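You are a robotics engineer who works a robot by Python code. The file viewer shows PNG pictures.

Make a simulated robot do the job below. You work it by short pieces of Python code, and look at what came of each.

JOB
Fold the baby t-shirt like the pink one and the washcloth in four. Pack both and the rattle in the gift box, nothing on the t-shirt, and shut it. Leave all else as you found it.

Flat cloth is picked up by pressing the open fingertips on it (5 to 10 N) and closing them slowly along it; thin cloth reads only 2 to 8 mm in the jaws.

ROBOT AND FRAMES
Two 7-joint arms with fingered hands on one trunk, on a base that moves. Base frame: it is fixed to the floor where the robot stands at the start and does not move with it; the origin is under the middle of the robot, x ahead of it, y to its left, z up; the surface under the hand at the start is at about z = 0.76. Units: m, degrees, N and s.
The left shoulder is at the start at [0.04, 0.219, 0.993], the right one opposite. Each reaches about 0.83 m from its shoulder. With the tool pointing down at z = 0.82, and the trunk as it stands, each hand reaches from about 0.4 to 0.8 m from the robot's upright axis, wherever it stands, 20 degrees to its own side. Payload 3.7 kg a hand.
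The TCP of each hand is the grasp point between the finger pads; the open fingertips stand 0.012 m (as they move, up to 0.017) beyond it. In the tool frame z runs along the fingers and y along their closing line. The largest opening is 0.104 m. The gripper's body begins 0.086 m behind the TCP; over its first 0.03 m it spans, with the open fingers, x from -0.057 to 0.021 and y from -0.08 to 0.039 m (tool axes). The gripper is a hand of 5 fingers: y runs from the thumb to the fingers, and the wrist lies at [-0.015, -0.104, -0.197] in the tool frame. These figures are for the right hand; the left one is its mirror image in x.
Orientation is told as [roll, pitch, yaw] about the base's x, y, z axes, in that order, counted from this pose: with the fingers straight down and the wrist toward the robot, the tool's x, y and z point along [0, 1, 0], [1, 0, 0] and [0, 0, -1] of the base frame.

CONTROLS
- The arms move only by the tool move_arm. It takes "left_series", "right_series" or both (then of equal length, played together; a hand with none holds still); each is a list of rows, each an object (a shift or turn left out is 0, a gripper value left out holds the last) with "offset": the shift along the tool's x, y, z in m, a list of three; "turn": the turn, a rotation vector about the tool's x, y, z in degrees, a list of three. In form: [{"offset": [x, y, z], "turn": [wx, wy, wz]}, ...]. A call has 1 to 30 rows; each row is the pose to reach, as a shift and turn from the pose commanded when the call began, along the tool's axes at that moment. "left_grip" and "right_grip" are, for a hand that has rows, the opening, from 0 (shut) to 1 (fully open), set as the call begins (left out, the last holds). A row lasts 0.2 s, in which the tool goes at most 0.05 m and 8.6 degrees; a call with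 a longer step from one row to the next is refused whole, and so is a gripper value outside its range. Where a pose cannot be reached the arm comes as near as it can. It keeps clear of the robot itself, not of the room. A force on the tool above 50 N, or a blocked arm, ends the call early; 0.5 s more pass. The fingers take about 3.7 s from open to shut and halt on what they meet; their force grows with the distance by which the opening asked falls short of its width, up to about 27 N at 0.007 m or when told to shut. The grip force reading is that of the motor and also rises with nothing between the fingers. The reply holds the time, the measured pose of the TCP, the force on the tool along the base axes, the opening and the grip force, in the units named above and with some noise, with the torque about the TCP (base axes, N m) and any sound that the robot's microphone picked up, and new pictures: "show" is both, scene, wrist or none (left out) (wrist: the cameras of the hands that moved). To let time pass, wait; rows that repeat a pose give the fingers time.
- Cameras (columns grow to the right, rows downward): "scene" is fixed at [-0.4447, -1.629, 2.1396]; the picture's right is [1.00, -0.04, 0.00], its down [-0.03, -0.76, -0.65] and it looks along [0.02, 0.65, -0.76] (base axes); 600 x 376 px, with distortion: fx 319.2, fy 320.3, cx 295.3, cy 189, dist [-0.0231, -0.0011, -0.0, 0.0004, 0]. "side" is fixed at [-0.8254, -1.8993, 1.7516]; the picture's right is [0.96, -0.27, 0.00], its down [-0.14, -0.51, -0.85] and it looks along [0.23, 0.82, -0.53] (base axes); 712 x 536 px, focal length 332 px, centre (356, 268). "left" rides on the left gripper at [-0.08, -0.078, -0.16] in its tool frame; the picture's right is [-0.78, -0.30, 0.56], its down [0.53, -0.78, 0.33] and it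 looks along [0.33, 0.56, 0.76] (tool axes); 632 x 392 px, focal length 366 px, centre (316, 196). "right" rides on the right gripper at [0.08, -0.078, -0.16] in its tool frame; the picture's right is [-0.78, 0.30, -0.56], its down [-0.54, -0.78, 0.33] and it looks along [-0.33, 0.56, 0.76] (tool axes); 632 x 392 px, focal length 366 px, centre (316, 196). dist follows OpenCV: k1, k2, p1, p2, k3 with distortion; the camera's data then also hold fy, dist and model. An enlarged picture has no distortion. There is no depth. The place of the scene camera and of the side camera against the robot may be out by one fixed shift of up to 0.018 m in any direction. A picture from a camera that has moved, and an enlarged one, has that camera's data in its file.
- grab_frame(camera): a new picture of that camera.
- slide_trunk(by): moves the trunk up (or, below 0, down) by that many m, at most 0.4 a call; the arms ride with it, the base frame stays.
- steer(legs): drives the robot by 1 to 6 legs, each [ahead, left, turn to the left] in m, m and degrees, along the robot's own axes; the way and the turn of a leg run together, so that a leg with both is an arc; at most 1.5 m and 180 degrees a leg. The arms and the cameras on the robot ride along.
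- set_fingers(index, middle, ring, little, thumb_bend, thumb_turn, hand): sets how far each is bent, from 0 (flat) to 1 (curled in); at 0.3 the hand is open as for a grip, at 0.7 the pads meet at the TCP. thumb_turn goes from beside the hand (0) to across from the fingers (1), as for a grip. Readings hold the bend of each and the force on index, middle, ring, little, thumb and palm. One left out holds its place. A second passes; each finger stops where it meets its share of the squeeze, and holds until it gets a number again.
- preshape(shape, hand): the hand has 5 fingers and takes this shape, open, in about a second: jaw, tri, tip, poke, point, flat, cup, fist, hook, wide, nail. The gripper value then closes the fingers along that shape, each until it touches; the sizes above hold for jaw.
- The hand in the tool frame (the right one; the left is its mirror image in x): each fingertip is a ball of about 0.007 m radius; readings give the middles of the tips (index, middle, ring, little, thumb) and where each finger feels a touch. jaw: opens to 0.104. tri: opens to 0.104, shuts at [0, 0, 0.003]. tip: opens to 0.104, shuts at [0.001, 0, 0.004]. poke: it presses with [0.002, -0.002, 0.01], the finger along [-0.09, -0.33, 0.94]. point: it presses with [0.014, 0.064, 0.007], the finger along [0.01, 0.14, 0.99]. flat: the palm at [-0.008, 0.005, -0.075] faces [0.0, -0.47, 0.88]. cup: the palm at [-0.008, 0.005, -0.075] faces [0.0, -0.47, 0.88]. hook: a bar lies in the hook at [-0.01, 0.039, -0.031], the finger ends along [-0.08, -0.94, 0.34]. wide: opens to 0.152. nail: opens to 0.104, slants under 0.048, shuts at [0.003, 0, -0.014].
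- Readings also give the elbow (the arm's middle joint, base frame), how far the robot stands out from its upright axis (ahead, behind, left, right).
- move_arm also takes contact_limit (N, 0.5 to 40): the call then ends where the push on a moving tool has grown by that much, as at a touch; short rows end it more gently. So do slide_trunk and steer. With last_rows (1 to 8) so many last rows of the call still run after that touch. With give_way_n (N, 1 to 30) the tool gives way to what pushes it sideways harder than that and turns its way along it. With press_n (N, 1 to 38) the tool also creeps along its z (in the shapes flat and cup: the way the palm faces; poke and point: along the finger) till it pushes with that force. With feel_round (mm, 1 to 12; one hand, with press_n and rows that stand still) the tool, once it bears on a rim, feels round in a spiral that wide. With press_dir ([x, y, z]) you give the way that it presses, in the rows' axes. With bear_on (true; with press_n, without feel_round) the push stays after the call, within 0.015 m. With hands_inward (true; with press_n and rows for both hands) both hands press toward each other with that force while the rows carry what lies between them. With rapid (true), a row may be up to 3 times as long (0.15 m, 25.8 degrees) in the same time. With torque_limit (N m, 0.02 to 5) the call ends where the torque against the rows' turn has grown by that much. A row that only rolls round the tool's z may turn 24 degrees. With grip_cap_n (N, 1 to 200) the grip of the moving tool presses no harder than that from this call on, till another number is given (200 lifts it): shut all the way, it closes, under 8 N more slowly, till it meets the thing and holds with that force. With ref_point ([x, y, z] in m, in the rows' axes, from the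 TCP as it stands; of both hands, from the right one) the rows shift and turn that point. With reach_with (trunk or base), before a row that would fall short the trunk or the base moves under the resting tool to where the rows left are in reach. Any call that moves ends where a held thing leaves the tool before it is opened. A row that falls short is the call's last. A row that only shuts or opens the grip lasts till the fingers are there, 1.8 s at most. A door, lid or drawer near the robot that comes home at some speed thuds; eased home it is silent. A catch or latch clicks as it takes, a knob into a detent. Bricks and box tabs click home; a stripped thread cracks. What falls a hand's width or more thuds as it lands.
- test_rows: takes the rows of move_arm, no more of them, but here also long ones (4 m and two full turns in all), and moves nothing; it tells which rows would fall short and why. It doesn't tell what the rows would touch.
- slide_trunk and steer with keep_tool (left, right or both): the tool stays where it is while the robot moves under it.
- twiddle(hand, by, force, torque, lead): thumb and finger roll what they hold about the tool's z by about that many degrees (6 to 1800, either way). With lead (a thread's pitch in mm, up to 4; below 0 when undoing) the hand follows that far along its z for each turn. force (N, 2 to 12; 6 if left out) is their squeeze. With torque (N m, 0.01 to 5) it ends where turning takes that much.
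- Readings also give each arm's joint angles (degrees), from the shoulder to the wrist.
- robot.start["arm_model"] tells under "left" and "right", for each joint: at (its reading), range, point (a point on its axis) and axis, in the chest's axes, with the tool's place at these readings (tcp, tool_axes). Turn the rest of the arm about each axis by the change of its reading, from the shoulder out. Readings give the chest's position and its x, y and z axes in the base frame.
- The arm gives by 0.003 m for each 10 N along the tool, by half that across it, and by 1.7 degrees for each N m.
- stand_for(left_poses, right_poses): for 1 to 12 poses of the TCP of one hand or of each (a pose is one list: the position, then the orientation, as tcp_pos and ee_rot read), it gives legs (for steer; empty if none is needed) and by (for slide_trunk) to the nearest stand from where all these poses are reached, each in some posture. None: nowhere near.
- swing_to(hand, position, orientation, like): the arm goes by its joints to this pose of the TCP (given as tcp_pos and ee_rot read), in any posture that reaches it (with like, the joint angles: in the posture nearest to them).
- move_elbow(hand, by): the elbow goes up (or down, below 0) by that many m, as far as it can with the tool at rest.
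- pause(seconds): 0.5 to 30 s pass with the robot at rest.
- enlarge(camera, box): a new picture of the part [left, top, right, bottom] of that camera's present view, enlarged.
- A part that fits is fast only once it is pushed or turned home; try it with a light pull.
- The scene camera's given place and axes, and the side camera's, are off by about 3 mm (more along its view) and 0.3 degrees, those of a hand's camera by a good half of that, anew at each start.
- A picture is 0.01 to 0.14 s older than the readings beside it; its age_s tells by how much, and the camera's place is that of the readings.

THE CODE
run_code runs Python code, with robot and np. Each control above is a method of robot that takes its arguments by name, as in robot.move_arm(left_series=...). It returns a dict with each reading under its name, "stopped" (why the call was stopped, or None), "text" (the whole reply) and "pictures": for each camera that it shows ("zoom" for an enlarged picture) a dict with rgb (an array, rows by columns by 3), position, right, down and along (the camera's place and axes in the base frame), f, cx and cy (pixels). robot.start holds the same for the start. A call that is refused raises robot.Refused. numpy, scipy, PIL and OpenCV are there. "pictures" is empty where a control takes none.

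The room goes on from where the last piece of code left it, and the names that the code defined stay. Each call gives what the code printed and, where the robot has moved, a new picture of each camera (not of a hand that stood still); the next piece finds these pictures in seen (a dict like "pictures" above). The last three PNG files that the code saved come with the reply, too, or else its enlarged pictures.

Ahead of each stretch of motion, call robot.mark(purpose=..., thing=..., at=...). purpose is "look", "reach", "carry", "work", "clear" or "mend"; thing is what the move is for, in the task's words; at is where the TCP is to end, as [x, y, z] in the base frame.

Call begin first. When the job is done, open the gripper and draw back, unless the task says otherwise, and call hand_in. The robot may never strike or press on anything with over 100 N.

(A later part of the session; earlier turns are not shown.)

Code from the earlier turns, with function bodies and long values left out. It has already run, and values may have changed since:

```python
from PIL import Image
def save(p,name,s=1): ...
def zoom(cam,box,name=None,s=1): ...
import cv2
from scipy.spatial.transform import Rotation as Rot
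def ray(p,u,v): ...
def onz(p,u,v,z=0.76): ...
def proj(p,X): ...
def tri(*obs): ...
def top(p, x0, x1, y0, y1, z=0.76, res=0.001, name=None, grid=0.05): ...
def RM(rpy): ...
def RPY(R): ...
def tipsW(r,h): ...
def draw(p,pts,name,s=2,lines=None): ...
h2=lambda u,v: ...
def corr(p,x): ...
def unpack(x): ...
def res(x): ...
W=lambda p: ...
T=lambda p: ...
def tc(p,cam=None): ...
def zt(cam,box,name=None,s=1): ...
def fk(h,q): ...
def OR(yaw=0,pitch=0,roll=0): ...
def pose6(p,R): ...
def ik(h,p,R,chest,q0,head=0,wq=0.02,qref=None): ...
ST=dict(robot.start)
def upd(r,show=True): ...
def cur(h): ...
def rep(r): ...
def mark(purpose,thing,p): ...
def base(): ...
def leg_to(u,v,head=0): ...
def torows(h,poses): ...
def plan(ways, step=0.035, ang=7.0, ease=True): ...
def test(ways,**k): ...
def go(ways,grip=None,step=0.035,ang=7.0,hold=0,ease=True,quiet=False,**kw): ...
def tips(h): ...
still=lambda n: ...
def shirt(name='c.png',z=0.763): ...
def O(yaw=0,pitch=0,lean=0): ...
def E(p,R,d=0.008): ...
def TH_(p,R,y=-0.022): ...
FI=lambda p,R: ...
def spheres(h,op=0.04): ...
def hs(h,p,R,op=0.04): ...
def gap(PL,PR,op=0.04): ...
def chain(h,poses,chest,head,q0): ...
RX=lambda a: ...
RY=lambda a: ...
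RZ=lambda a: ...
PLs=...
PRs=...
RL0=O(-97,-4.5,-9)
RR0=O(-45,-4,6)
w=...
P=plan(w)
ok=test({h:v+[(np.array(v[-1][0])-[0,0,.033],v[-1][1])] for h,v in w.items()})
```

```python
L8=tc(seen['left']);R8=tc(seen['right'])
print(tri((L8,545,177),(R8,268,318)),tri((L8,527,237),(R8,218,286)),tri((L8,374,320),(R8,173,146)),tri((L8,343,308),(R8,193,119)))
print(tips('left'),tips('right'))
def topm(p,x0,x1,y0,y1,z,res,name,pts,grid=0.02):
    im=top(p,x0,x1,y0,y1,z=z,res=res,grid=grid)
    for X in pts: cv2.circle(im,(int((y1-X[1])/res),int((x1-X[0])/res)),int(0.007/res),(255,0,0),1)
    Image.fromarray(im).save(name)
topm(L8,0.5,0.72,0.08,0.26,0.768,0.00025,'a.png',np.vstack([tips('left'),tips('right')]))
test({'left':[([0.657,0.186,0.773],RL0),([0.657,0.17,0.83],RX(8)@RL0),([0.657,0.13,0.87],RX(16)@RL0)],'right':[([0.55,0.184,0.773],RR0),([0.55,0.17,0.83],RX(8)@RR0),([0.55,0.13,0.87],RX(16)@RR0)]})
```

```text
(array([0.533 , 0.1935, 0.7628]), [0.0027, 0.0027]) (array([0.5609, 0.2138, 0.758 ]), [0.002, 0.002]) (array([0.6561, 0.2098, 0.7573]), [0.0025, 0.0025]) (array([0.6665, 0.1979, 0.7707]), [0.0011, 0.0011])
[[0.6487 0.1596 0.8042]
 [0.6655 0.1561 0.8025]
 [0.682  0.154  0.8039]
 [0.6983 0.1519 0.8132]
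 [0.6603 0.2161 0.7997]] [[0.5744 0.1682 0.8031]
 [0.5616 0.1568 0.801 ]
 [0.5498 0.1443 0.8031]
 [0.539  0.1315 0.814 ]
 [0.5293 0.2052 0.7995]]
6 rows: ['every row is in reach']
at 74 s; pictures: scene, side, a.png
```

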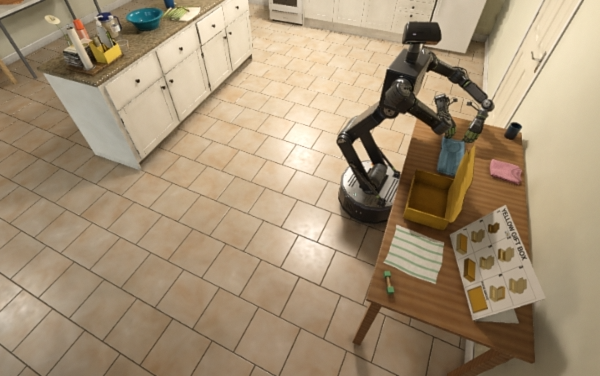

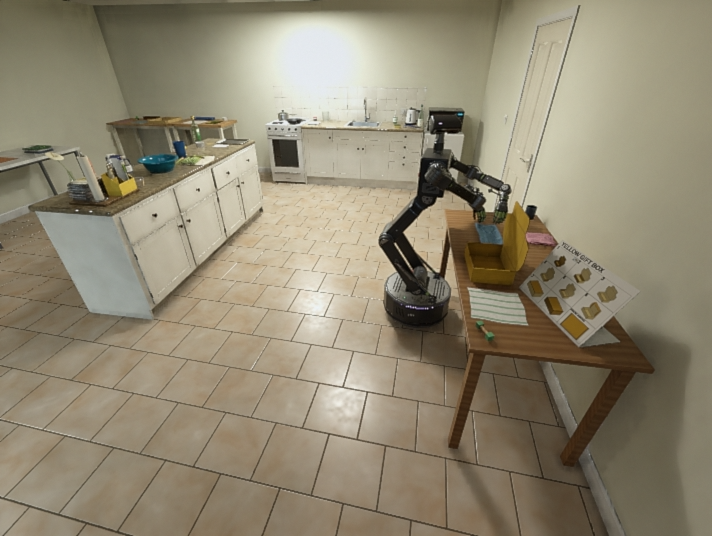

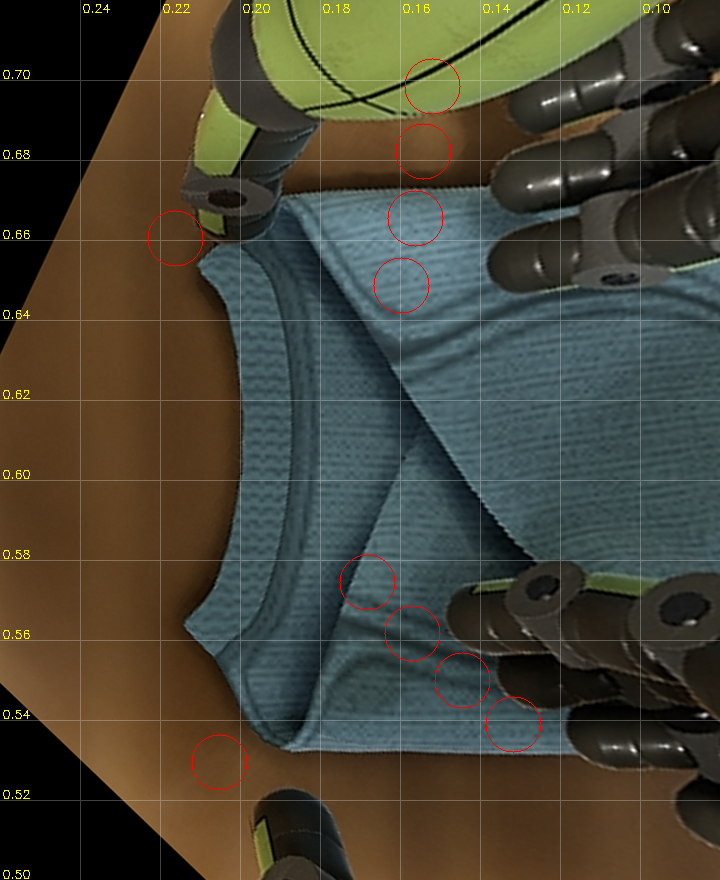

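```python
gL=np.array([0.6555,0.183,0.779]);gR=np.array([0.554,0.182,0.779])
go({'left':[(gL,RL0)],'right':[(gR,RR0)]},step=0.009,quiet=True)
upd(robot.move_arm(left_series=still(5),right_series=still(5),press_n=7));print(tips('left'),tips('right'))
upd(robot.move_arm(left_series=still(4),right_series=still(4),left_grip=0,right_grip=0,press_n=7,grip_cap_n=16));print(tips('left'),tips('right'))
a=zoom('left',[250,60,632,392],'a.png',2);b=zoom('right',[60,40,460,392],'b.png',2)
Zs=zt('scene',[410,120,500,180]);top(Zs,0.42,0.85,-0.2,0.3,z=0.765,res=0.0005,name='c.png')
```

```text
t 76.4 stopped: None
  left [0.6537 0.1818 0.7743] rpy [ -9.   -4.3 -96.2] F [0.8 0.7 7.6] open 0.0424 gf 0.0 ff [0.0, 0.0, 0.0, 0.0, 5.0, 0.1] 
     q [ 52.  39. -70.  76. 106. -64. -65.] elb [0.492 0.474 1.029]
  right [0.5553 0.1828 0.7727] rpy [  6.   -4.  -45.1] F [-1.2 -0.2  6.9] open 0.0431 gf 0.1 ff [0.0, 0.0, 0.0, 0.1, 3.8, 0.1] 
     q [  50.  -14.  -98.   82.   18. -113.  133.] elb [ 0.439 -0.051  0.987]
  > left_mean force: [0.77, 0.32, 4.54]
  > left_touch: [-, -, -, -, [0.0061, -0.0325, 0.0117]]
  > right_mean force: [-0.52, 0.16, 3.27]
  > right_touch: [-, -, -, -, [-0.0051, -0.0324, 0.0108]]
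  > left joints allow a turn about the tool's z of: [110.0, -210.0]
  > right joints allow a turn about the tool's z of: [10.0, -200.0]
[[0.6443 0.1551 0.7728]
 [0.6604 0.1524 0.7708]
 [0.6777 0.1496 0.7723]
 [0.6939 0.1474 0.7815]
 [0.6568 0.2123 0.769 ]] [[0.5804 0.1668 0.7715]
 [0.5687 0.1547 0.7703]
 [0.5559 0.1429 0.7715]
 [0.545  0.1301 0.7824]
 [0.5352 0.2038 0.7679]]
t 79.4 stopped: None
  left [0.6534 0.1817 0.7742] rpy [ -9.4  -4.7 -96.2] F [-0.2  0.   8.3] open 0.0011 gf 15.9 ff [0.0, 0.0, 0.1, 0.1, 0.0, 0.1] 
     q [ 52.  39. -70.  76. 106. -64. -66.] elb [0.491 0.474 1.026]
  right [0.5565 0.182  0.7733] rpy [  6.2  -4.2 -45.2] F [ 1.7 -0.6  8.9] open 0.0001 gf 15.6 ff [0.0, 0.0, 0.1, 0.1, 0.1, 0.1] 
     q [  50.  -14.  -98.   82.   18. -112.  133.] elb [ 0.44  -0.051  0.987]
  > left_mean force: [-0.61, 0.36, 6.48]
  > right_mean force: [1.56, -1.39, 5.91]
  > left joints allow a turn about the tool's z of: [110.0, -210.0]
  > right joints allow a turn about the tool's z of: [10.0, -200.0]
[[0.644  0.1775 0.7709]
 [0.663  0.1653 0.7718]
 [0.6798 0.173  0.7702]
 [0.6967 0.1707 0.7794]
 [0.6565 0.1843 0.7723]] [[0.5614 0.1867 0.7702]
 [0.5604 0.1632 0.7696]
 [0.5393 0.1605 0.7718]
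 [0.5282 0.1492 0.7811]
 [0.5561 0.179  0.7708]]
at 80 s; pictures: scene, right, left, side, a.png, b.png, c.png
```

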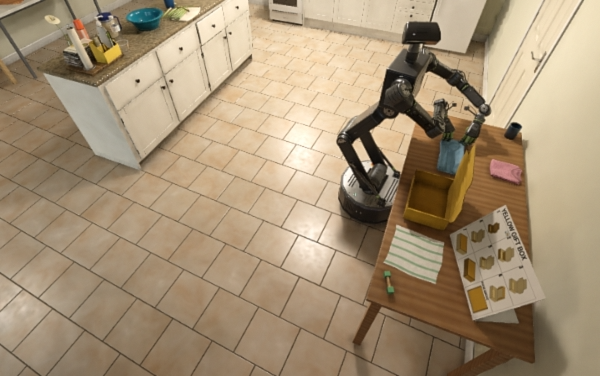

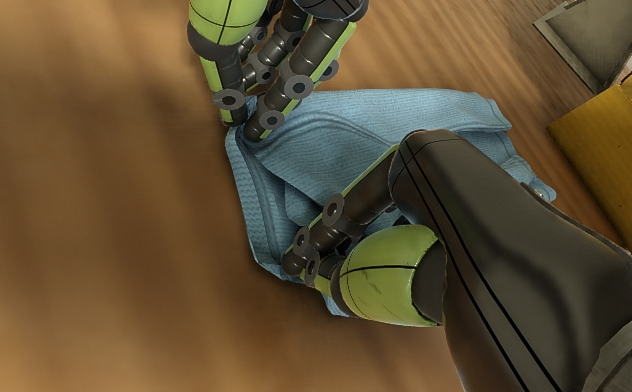

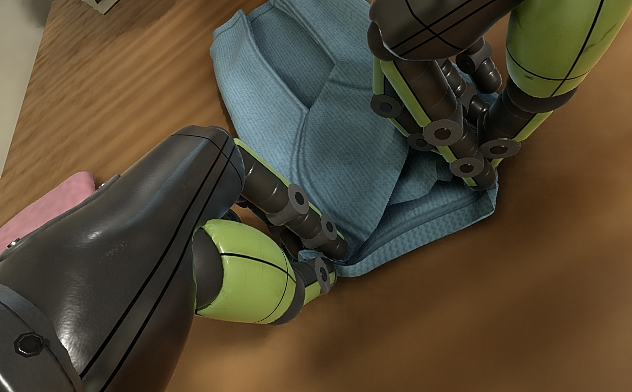

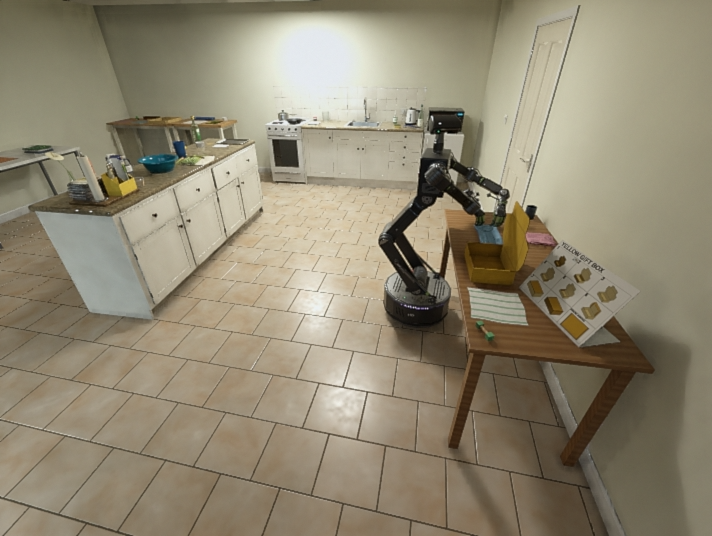

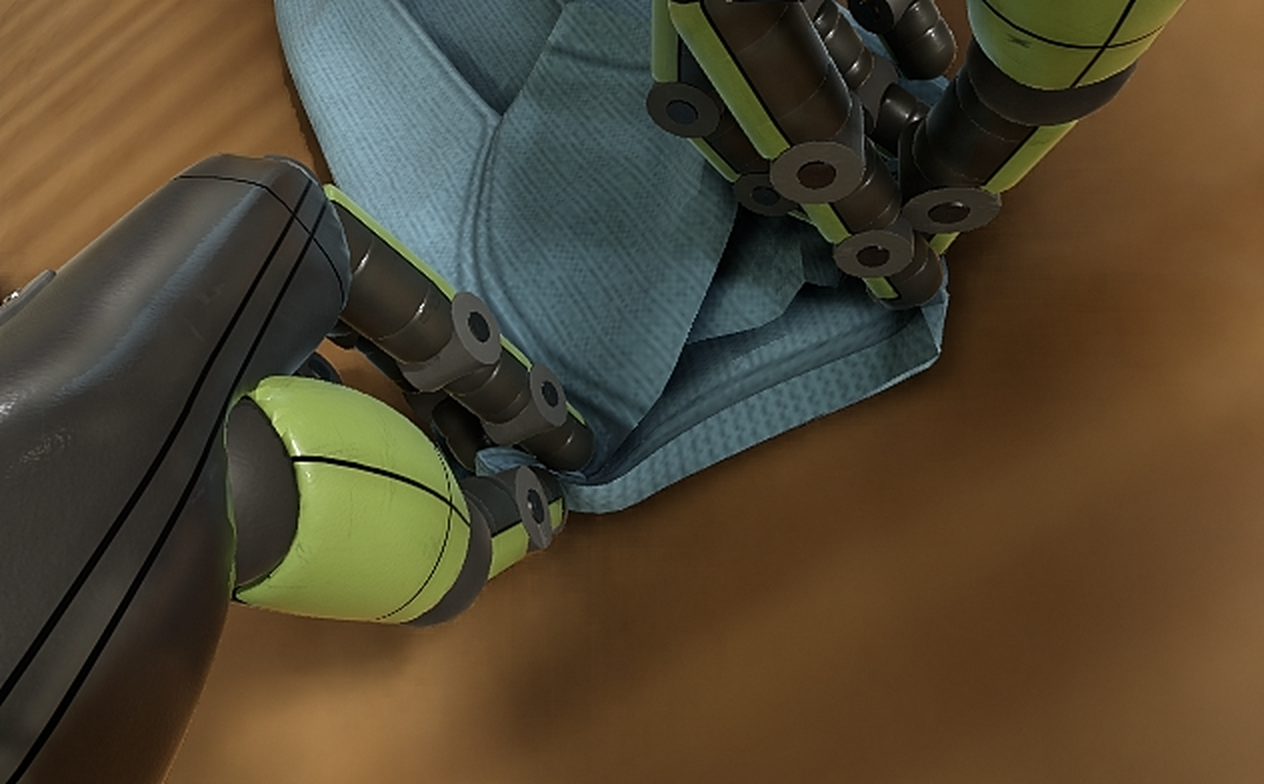

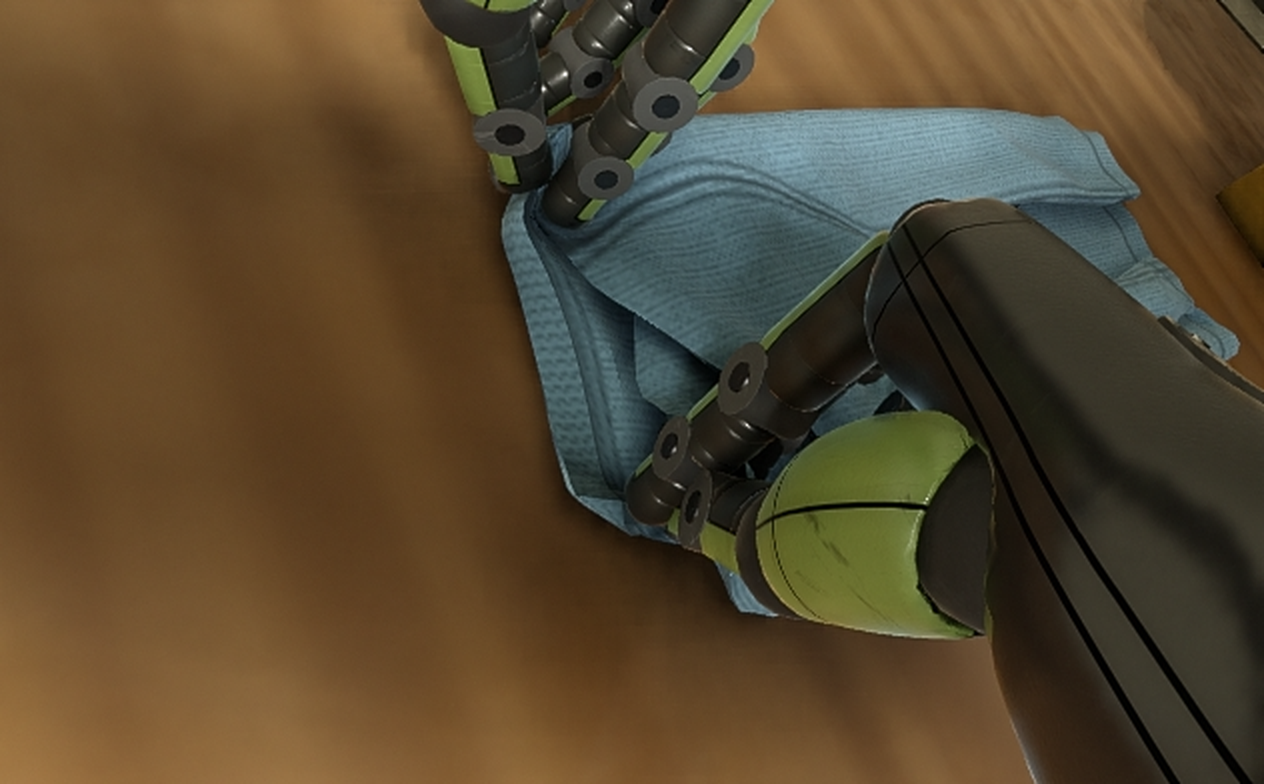

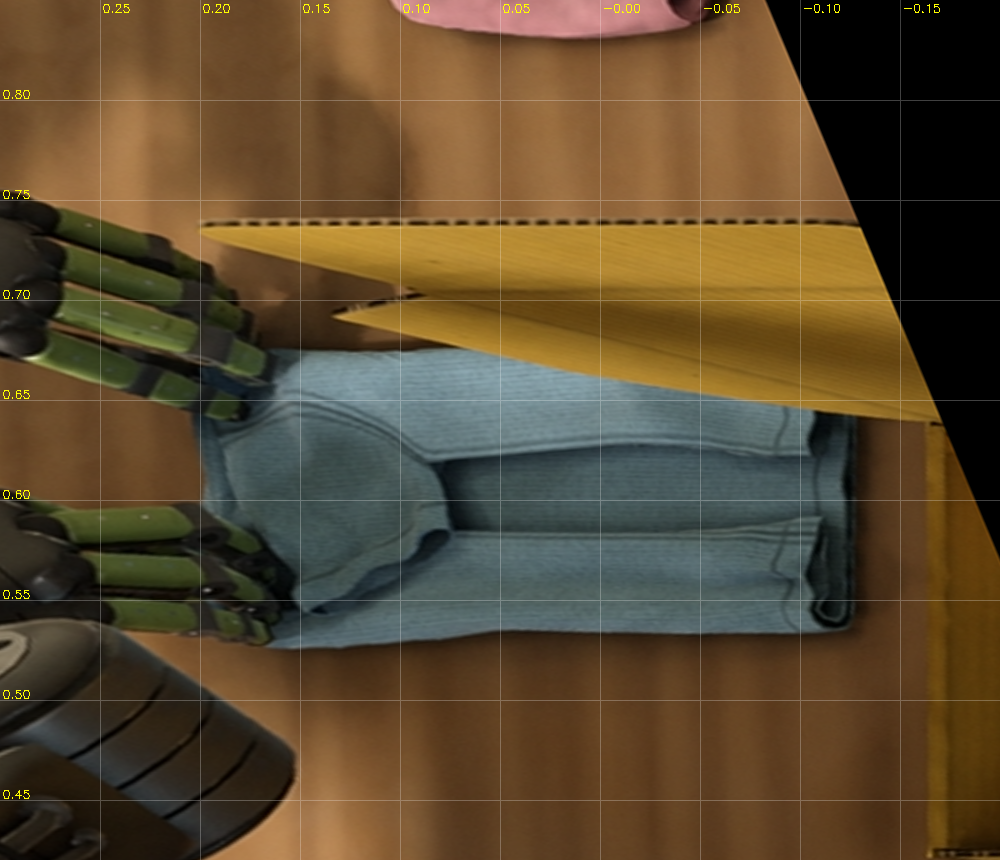

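```python
mark('work','baby t-shirt',[0.655,-0.09,0.80])
go({'left':[([0.654,0.180,0.79],RX(2)@RL0),([0.654,0.172,0.815],RX(6)@RL0)],'right':[([0.5555,0.180,0.79],RX(2)@RR0),([0.5555,0.172,0.815],RX(6)@RR0)]},step=0.01)
a=zoom('left',[250,60,632,392],'a.png',2);b=zoom('right',[60,40,460,392],'b.png',2)
Zs2=zt('side',[455,195,525,250],'c.png',2)
```

```text
t 81.3 stopped: None
  left [0.6529 0.1749 0.8095] rpy [ -9.7   1.6 -96.1] F [-0.1  0.2  0. ] open 0.0005 gf 15.7 ff [0.1, 0.1, 0.0, 0.0, 0.0, 0.1] 
     q [ 58.  39. -73.  82. 100. -67. -53.] elb [0.508 0.475 1.051]
  right [0.5558 0.1722 0.8111] rpy [  9.9   0.6 -46.2] F [0.1 0.3 0.2] open 0.0001 gf 16.3 ff [0.0, 0.0, 0.0, 0.0, 0.1, 0.1] 
     q [  52.   -9.  -93.   94.   19. -116.  134.] elb [ 0.447 -0.079  0.992]
  > left joints allow a turn about the tool's z of: [120.0, -200.0]
  > right joints allow a turn about the tool's z of: [30.0, -360.0]
at 81 s; pictures: scene, right, left, side, a.png, b.png, c.png
```

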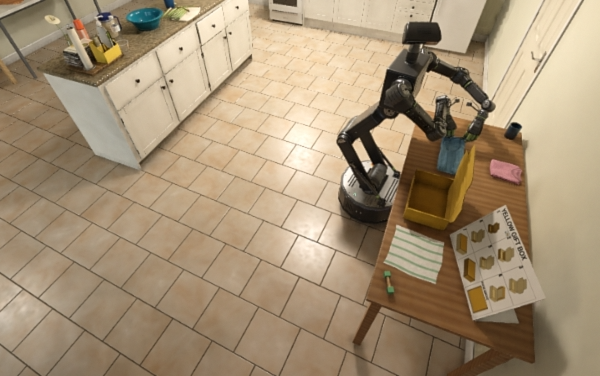

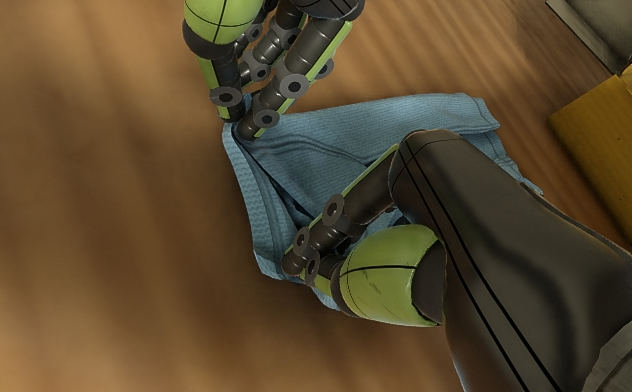

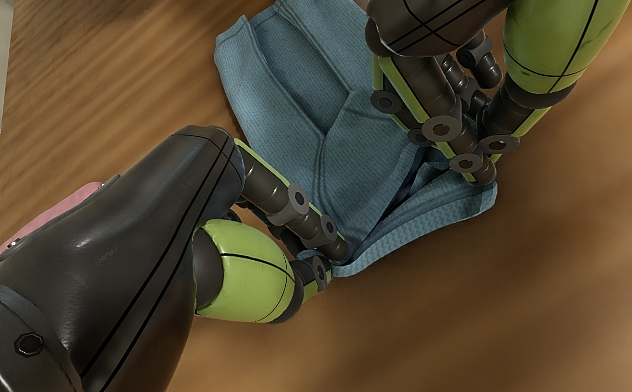

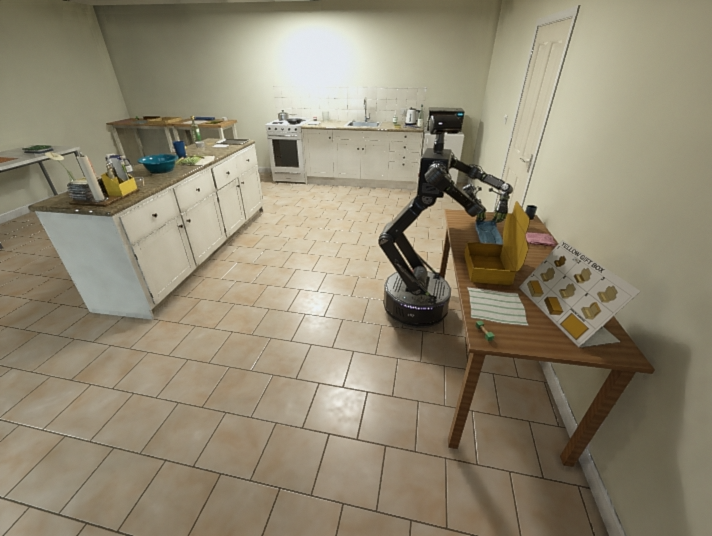

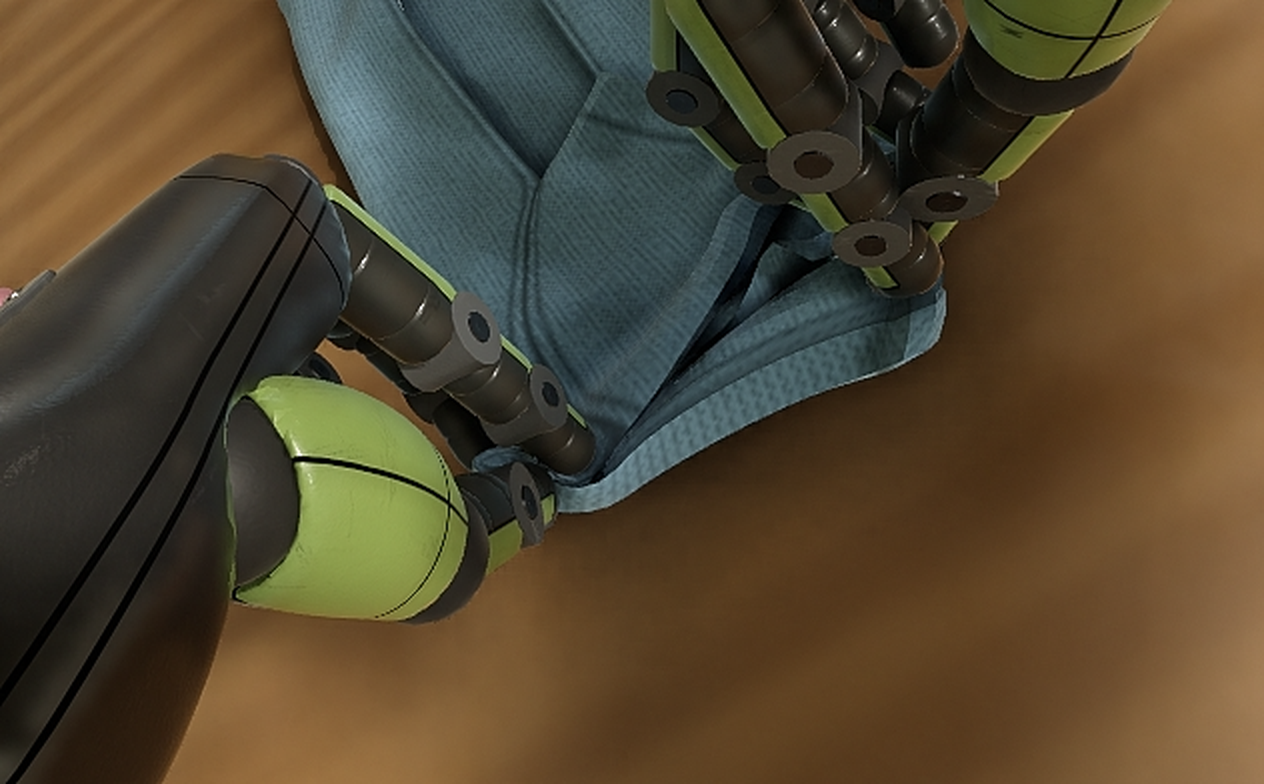

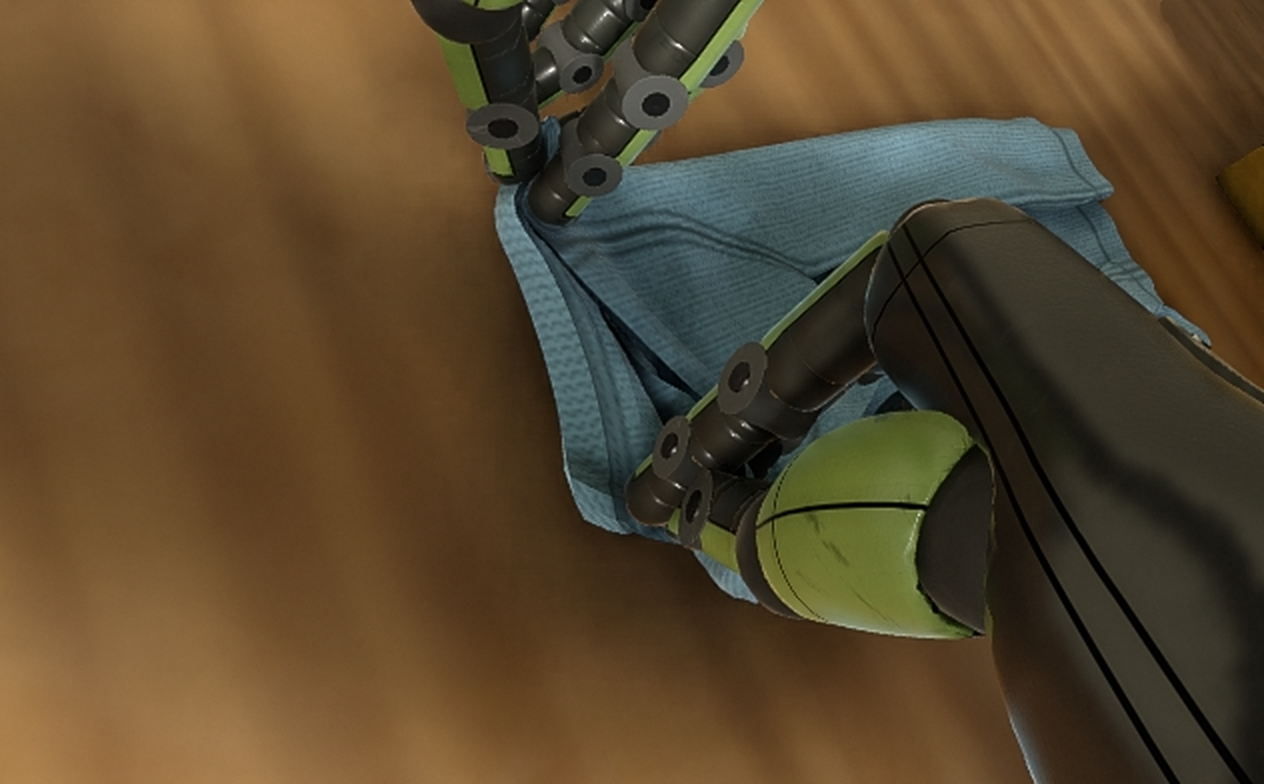

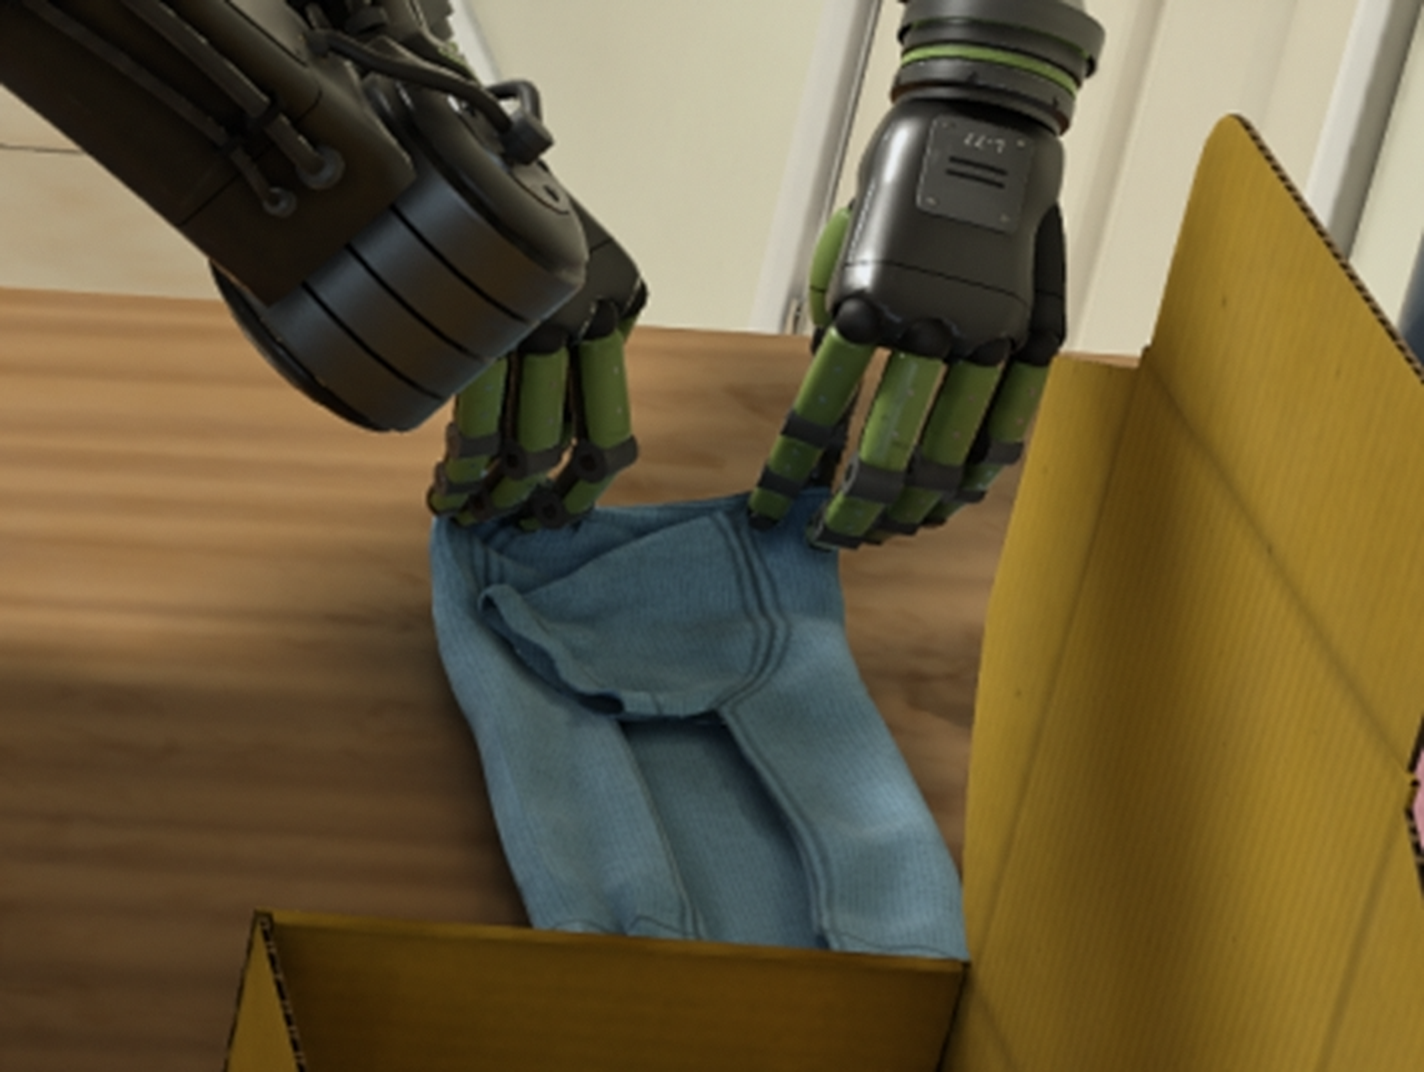

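```python
uL,uR=0.655,0.555
w={'left':[([uL,0.155,0.846],RX(12)@RL0),([uL,0.125,0.872],RX(19)@RL0)],'right':[([uR,0.155,0.846],RX(12)@RR0),([uR,0.125,0.872],RX(19)@RR0)]}
if test(w,step=0.016,ang=5):
    go(w,step=0.016,ang=5,quiet=True)
    c_,hd=base()
    if min(ST['left_finger_force'],ST['right_finger_force'])>8:
        upd(robot.steer(legs=[leg_to(c_[0],c_[1]-0.145,hd)]));print(base())
        w={'left':[([uL,-0.06,0.846],RX(28)@RL0),([uL,-0.094,0.806],RX(38)@RL0)],'right':[([uR,-0.06,0.846],RX(28)@RR0),([uR,-0.094,0.808],RX(36)@RR0)]}
        test(w,step=0.016,ang=5)
Zs2=zt('side',[455,195,525,250],'c.png',2)
Zs=zt('scene',[410,120,500,180],'a.png',2)
```

```text
7 rows: ['every row is in reach']
t 85.1 stopped: None
  left [ 0.655  -0.0219  0.8738] rpy [-11.2  14.6 -96.7] F [ 0.1  0.4 -0.1] open 0.0005 gf 16.5 ff [0.0, 0.1, 0.1, 0.0, 0.1, 0.1] 
     q [ 70.  28. -77.  82.  94. -78. -34.] elb [0.545 0.267 1.089]
  right [ 0.5534 -0.0217  0.8724] rpy [ 19.6   9.6 -44.4] F [-0.7 -0.6  0. ] open 0.0001 gf 16.1 ff [0.1, 0.1, 0.1, 0.1, 0.1, 0.1] 
     q [  56.    7.  -85.  116.   26. -113.  137.] elb [ 0.454 -0.313  1.008]
(array([ 0.1913, -0.0364,  1.1827]), -7.899999999999999)
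8 rows: ['every row is in reach']
at 85 s; pictures: scene, right, left, side, c.png, a.png
```

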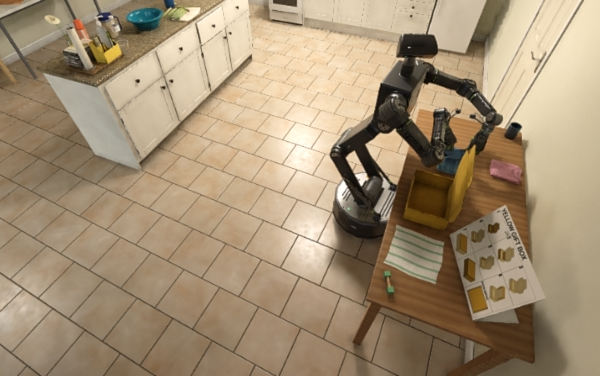

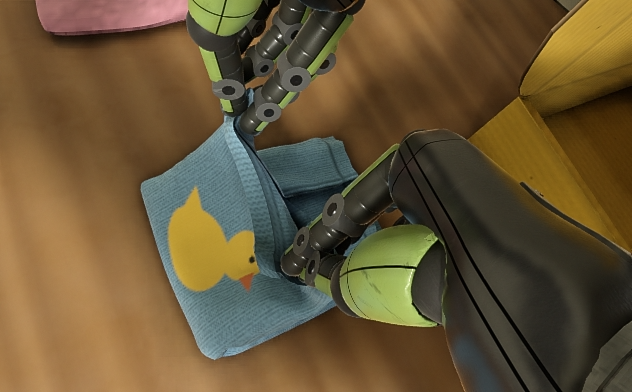

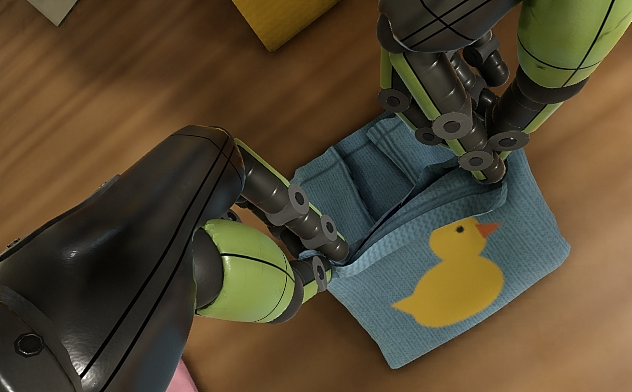

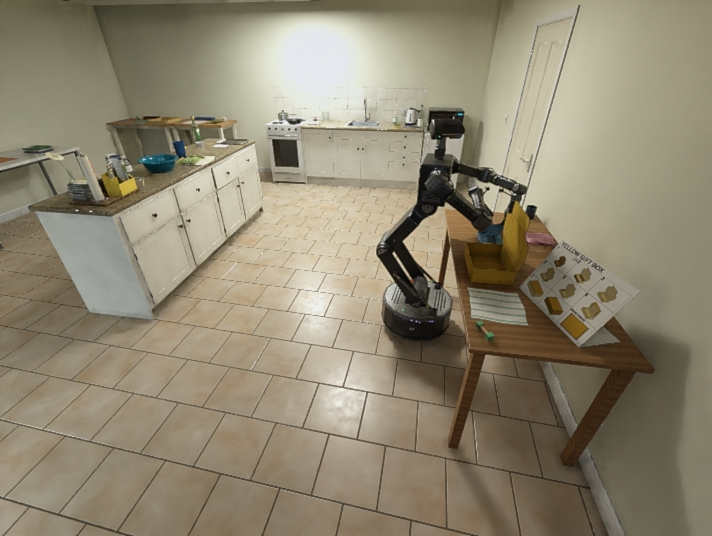

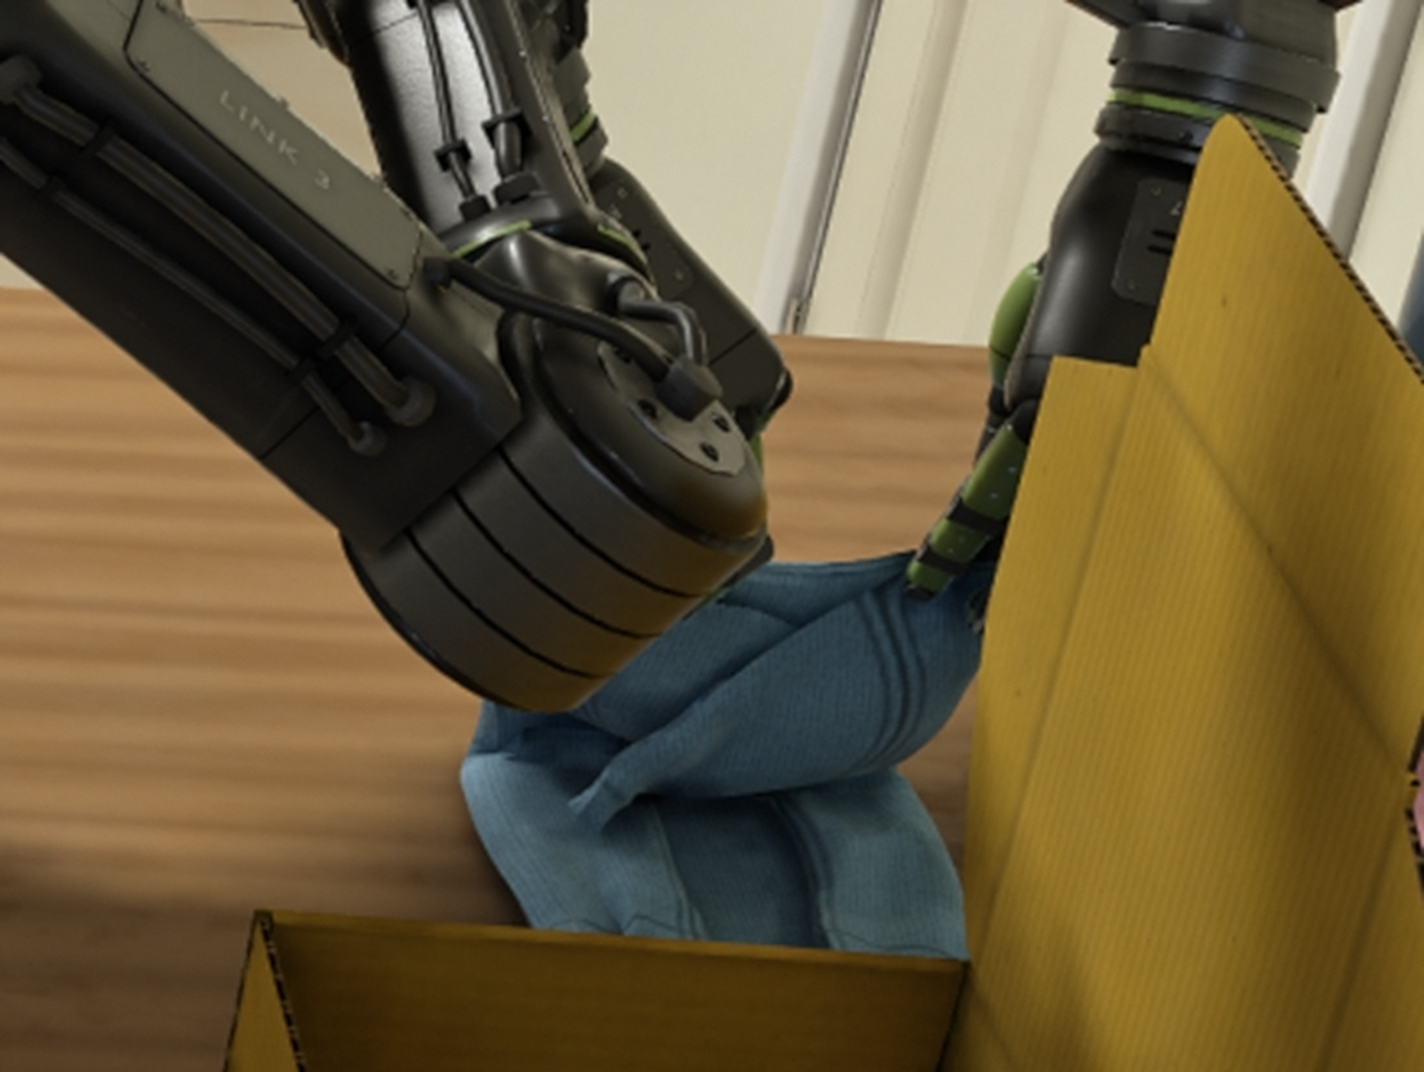

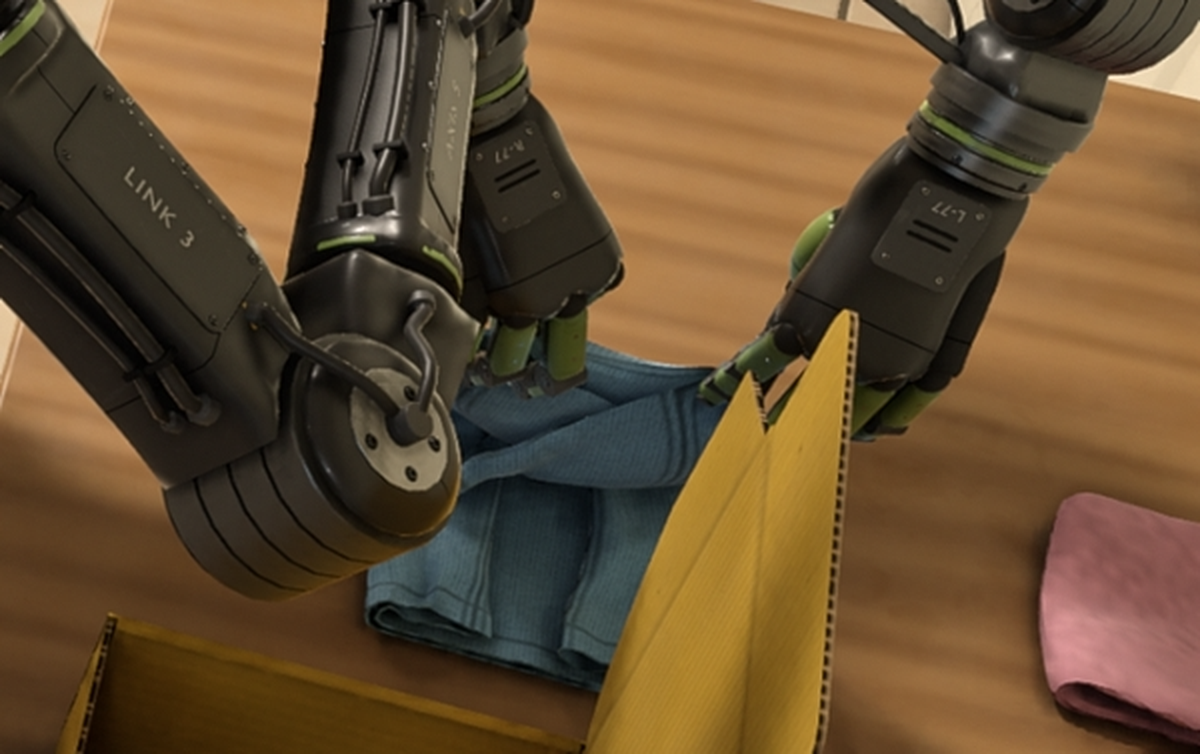

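```python
for h in w:
    a,ra=hs(h,*w[h][-1],0.0);print(h,(a[:,1]-ra).min(),(a[:,2]-ra).min(),a[-1])
go(w,step=0.016,ang=5)
Zs2=zt('side',[455,195,525,250],'c.png',2)
Zs=zt('scene',[410,120,500,180],'a.png',2)
L9=tc(robot.grab_frame(camera='left')['pictures']['left'])
top(L9,0.48,0.74,-0.2,0.12,z=0.775,res=0.0004,name='b.png',grid=0.02)
```

```text
left -0.1760864188737204 0.7887369154256879 [ 0.6097 -0.1183  1.0065]
right -0.21435702758503863 0.7840256441746588 [ 0.5338 -0.1009  1.0138]
t 88.0 stopped: None
  left [ 0.6549 -0.094   0.8042] rpy [-13.4  33.4 -97.4] F [ 0.1  0.  -0.1] open 0.0004 gf 16.0 ff [0.0, 0.0, 0.1, 0.0, 0.1, 0.0] 
     q [ 70.   2. -87.  54.  84. -83. -30.] elb [0.554 0.127 1.076]
  right [ 0.5565 -0.0928  0.809 ] rpy [ 32.5  21.4 -41.3] F [ 0.7 -0.2  1. ] open 0.0001 gf 16.0 ff [0.0, 0.0, 0.0, 0.0, 0.0, 0.0] 
     q [ 45.  33. -84. 123.  19. -81. 137.] elb [ 0.369 -0.44   0.989]
  > left joints allow a turn about the tool's z of: [20.0, -130.0]
  > right joints allow a turn about the tool's z of: [70.0, -360.0]
at 88 s; pictures: scene, right, left, side, c.png, a.png, b.png
```

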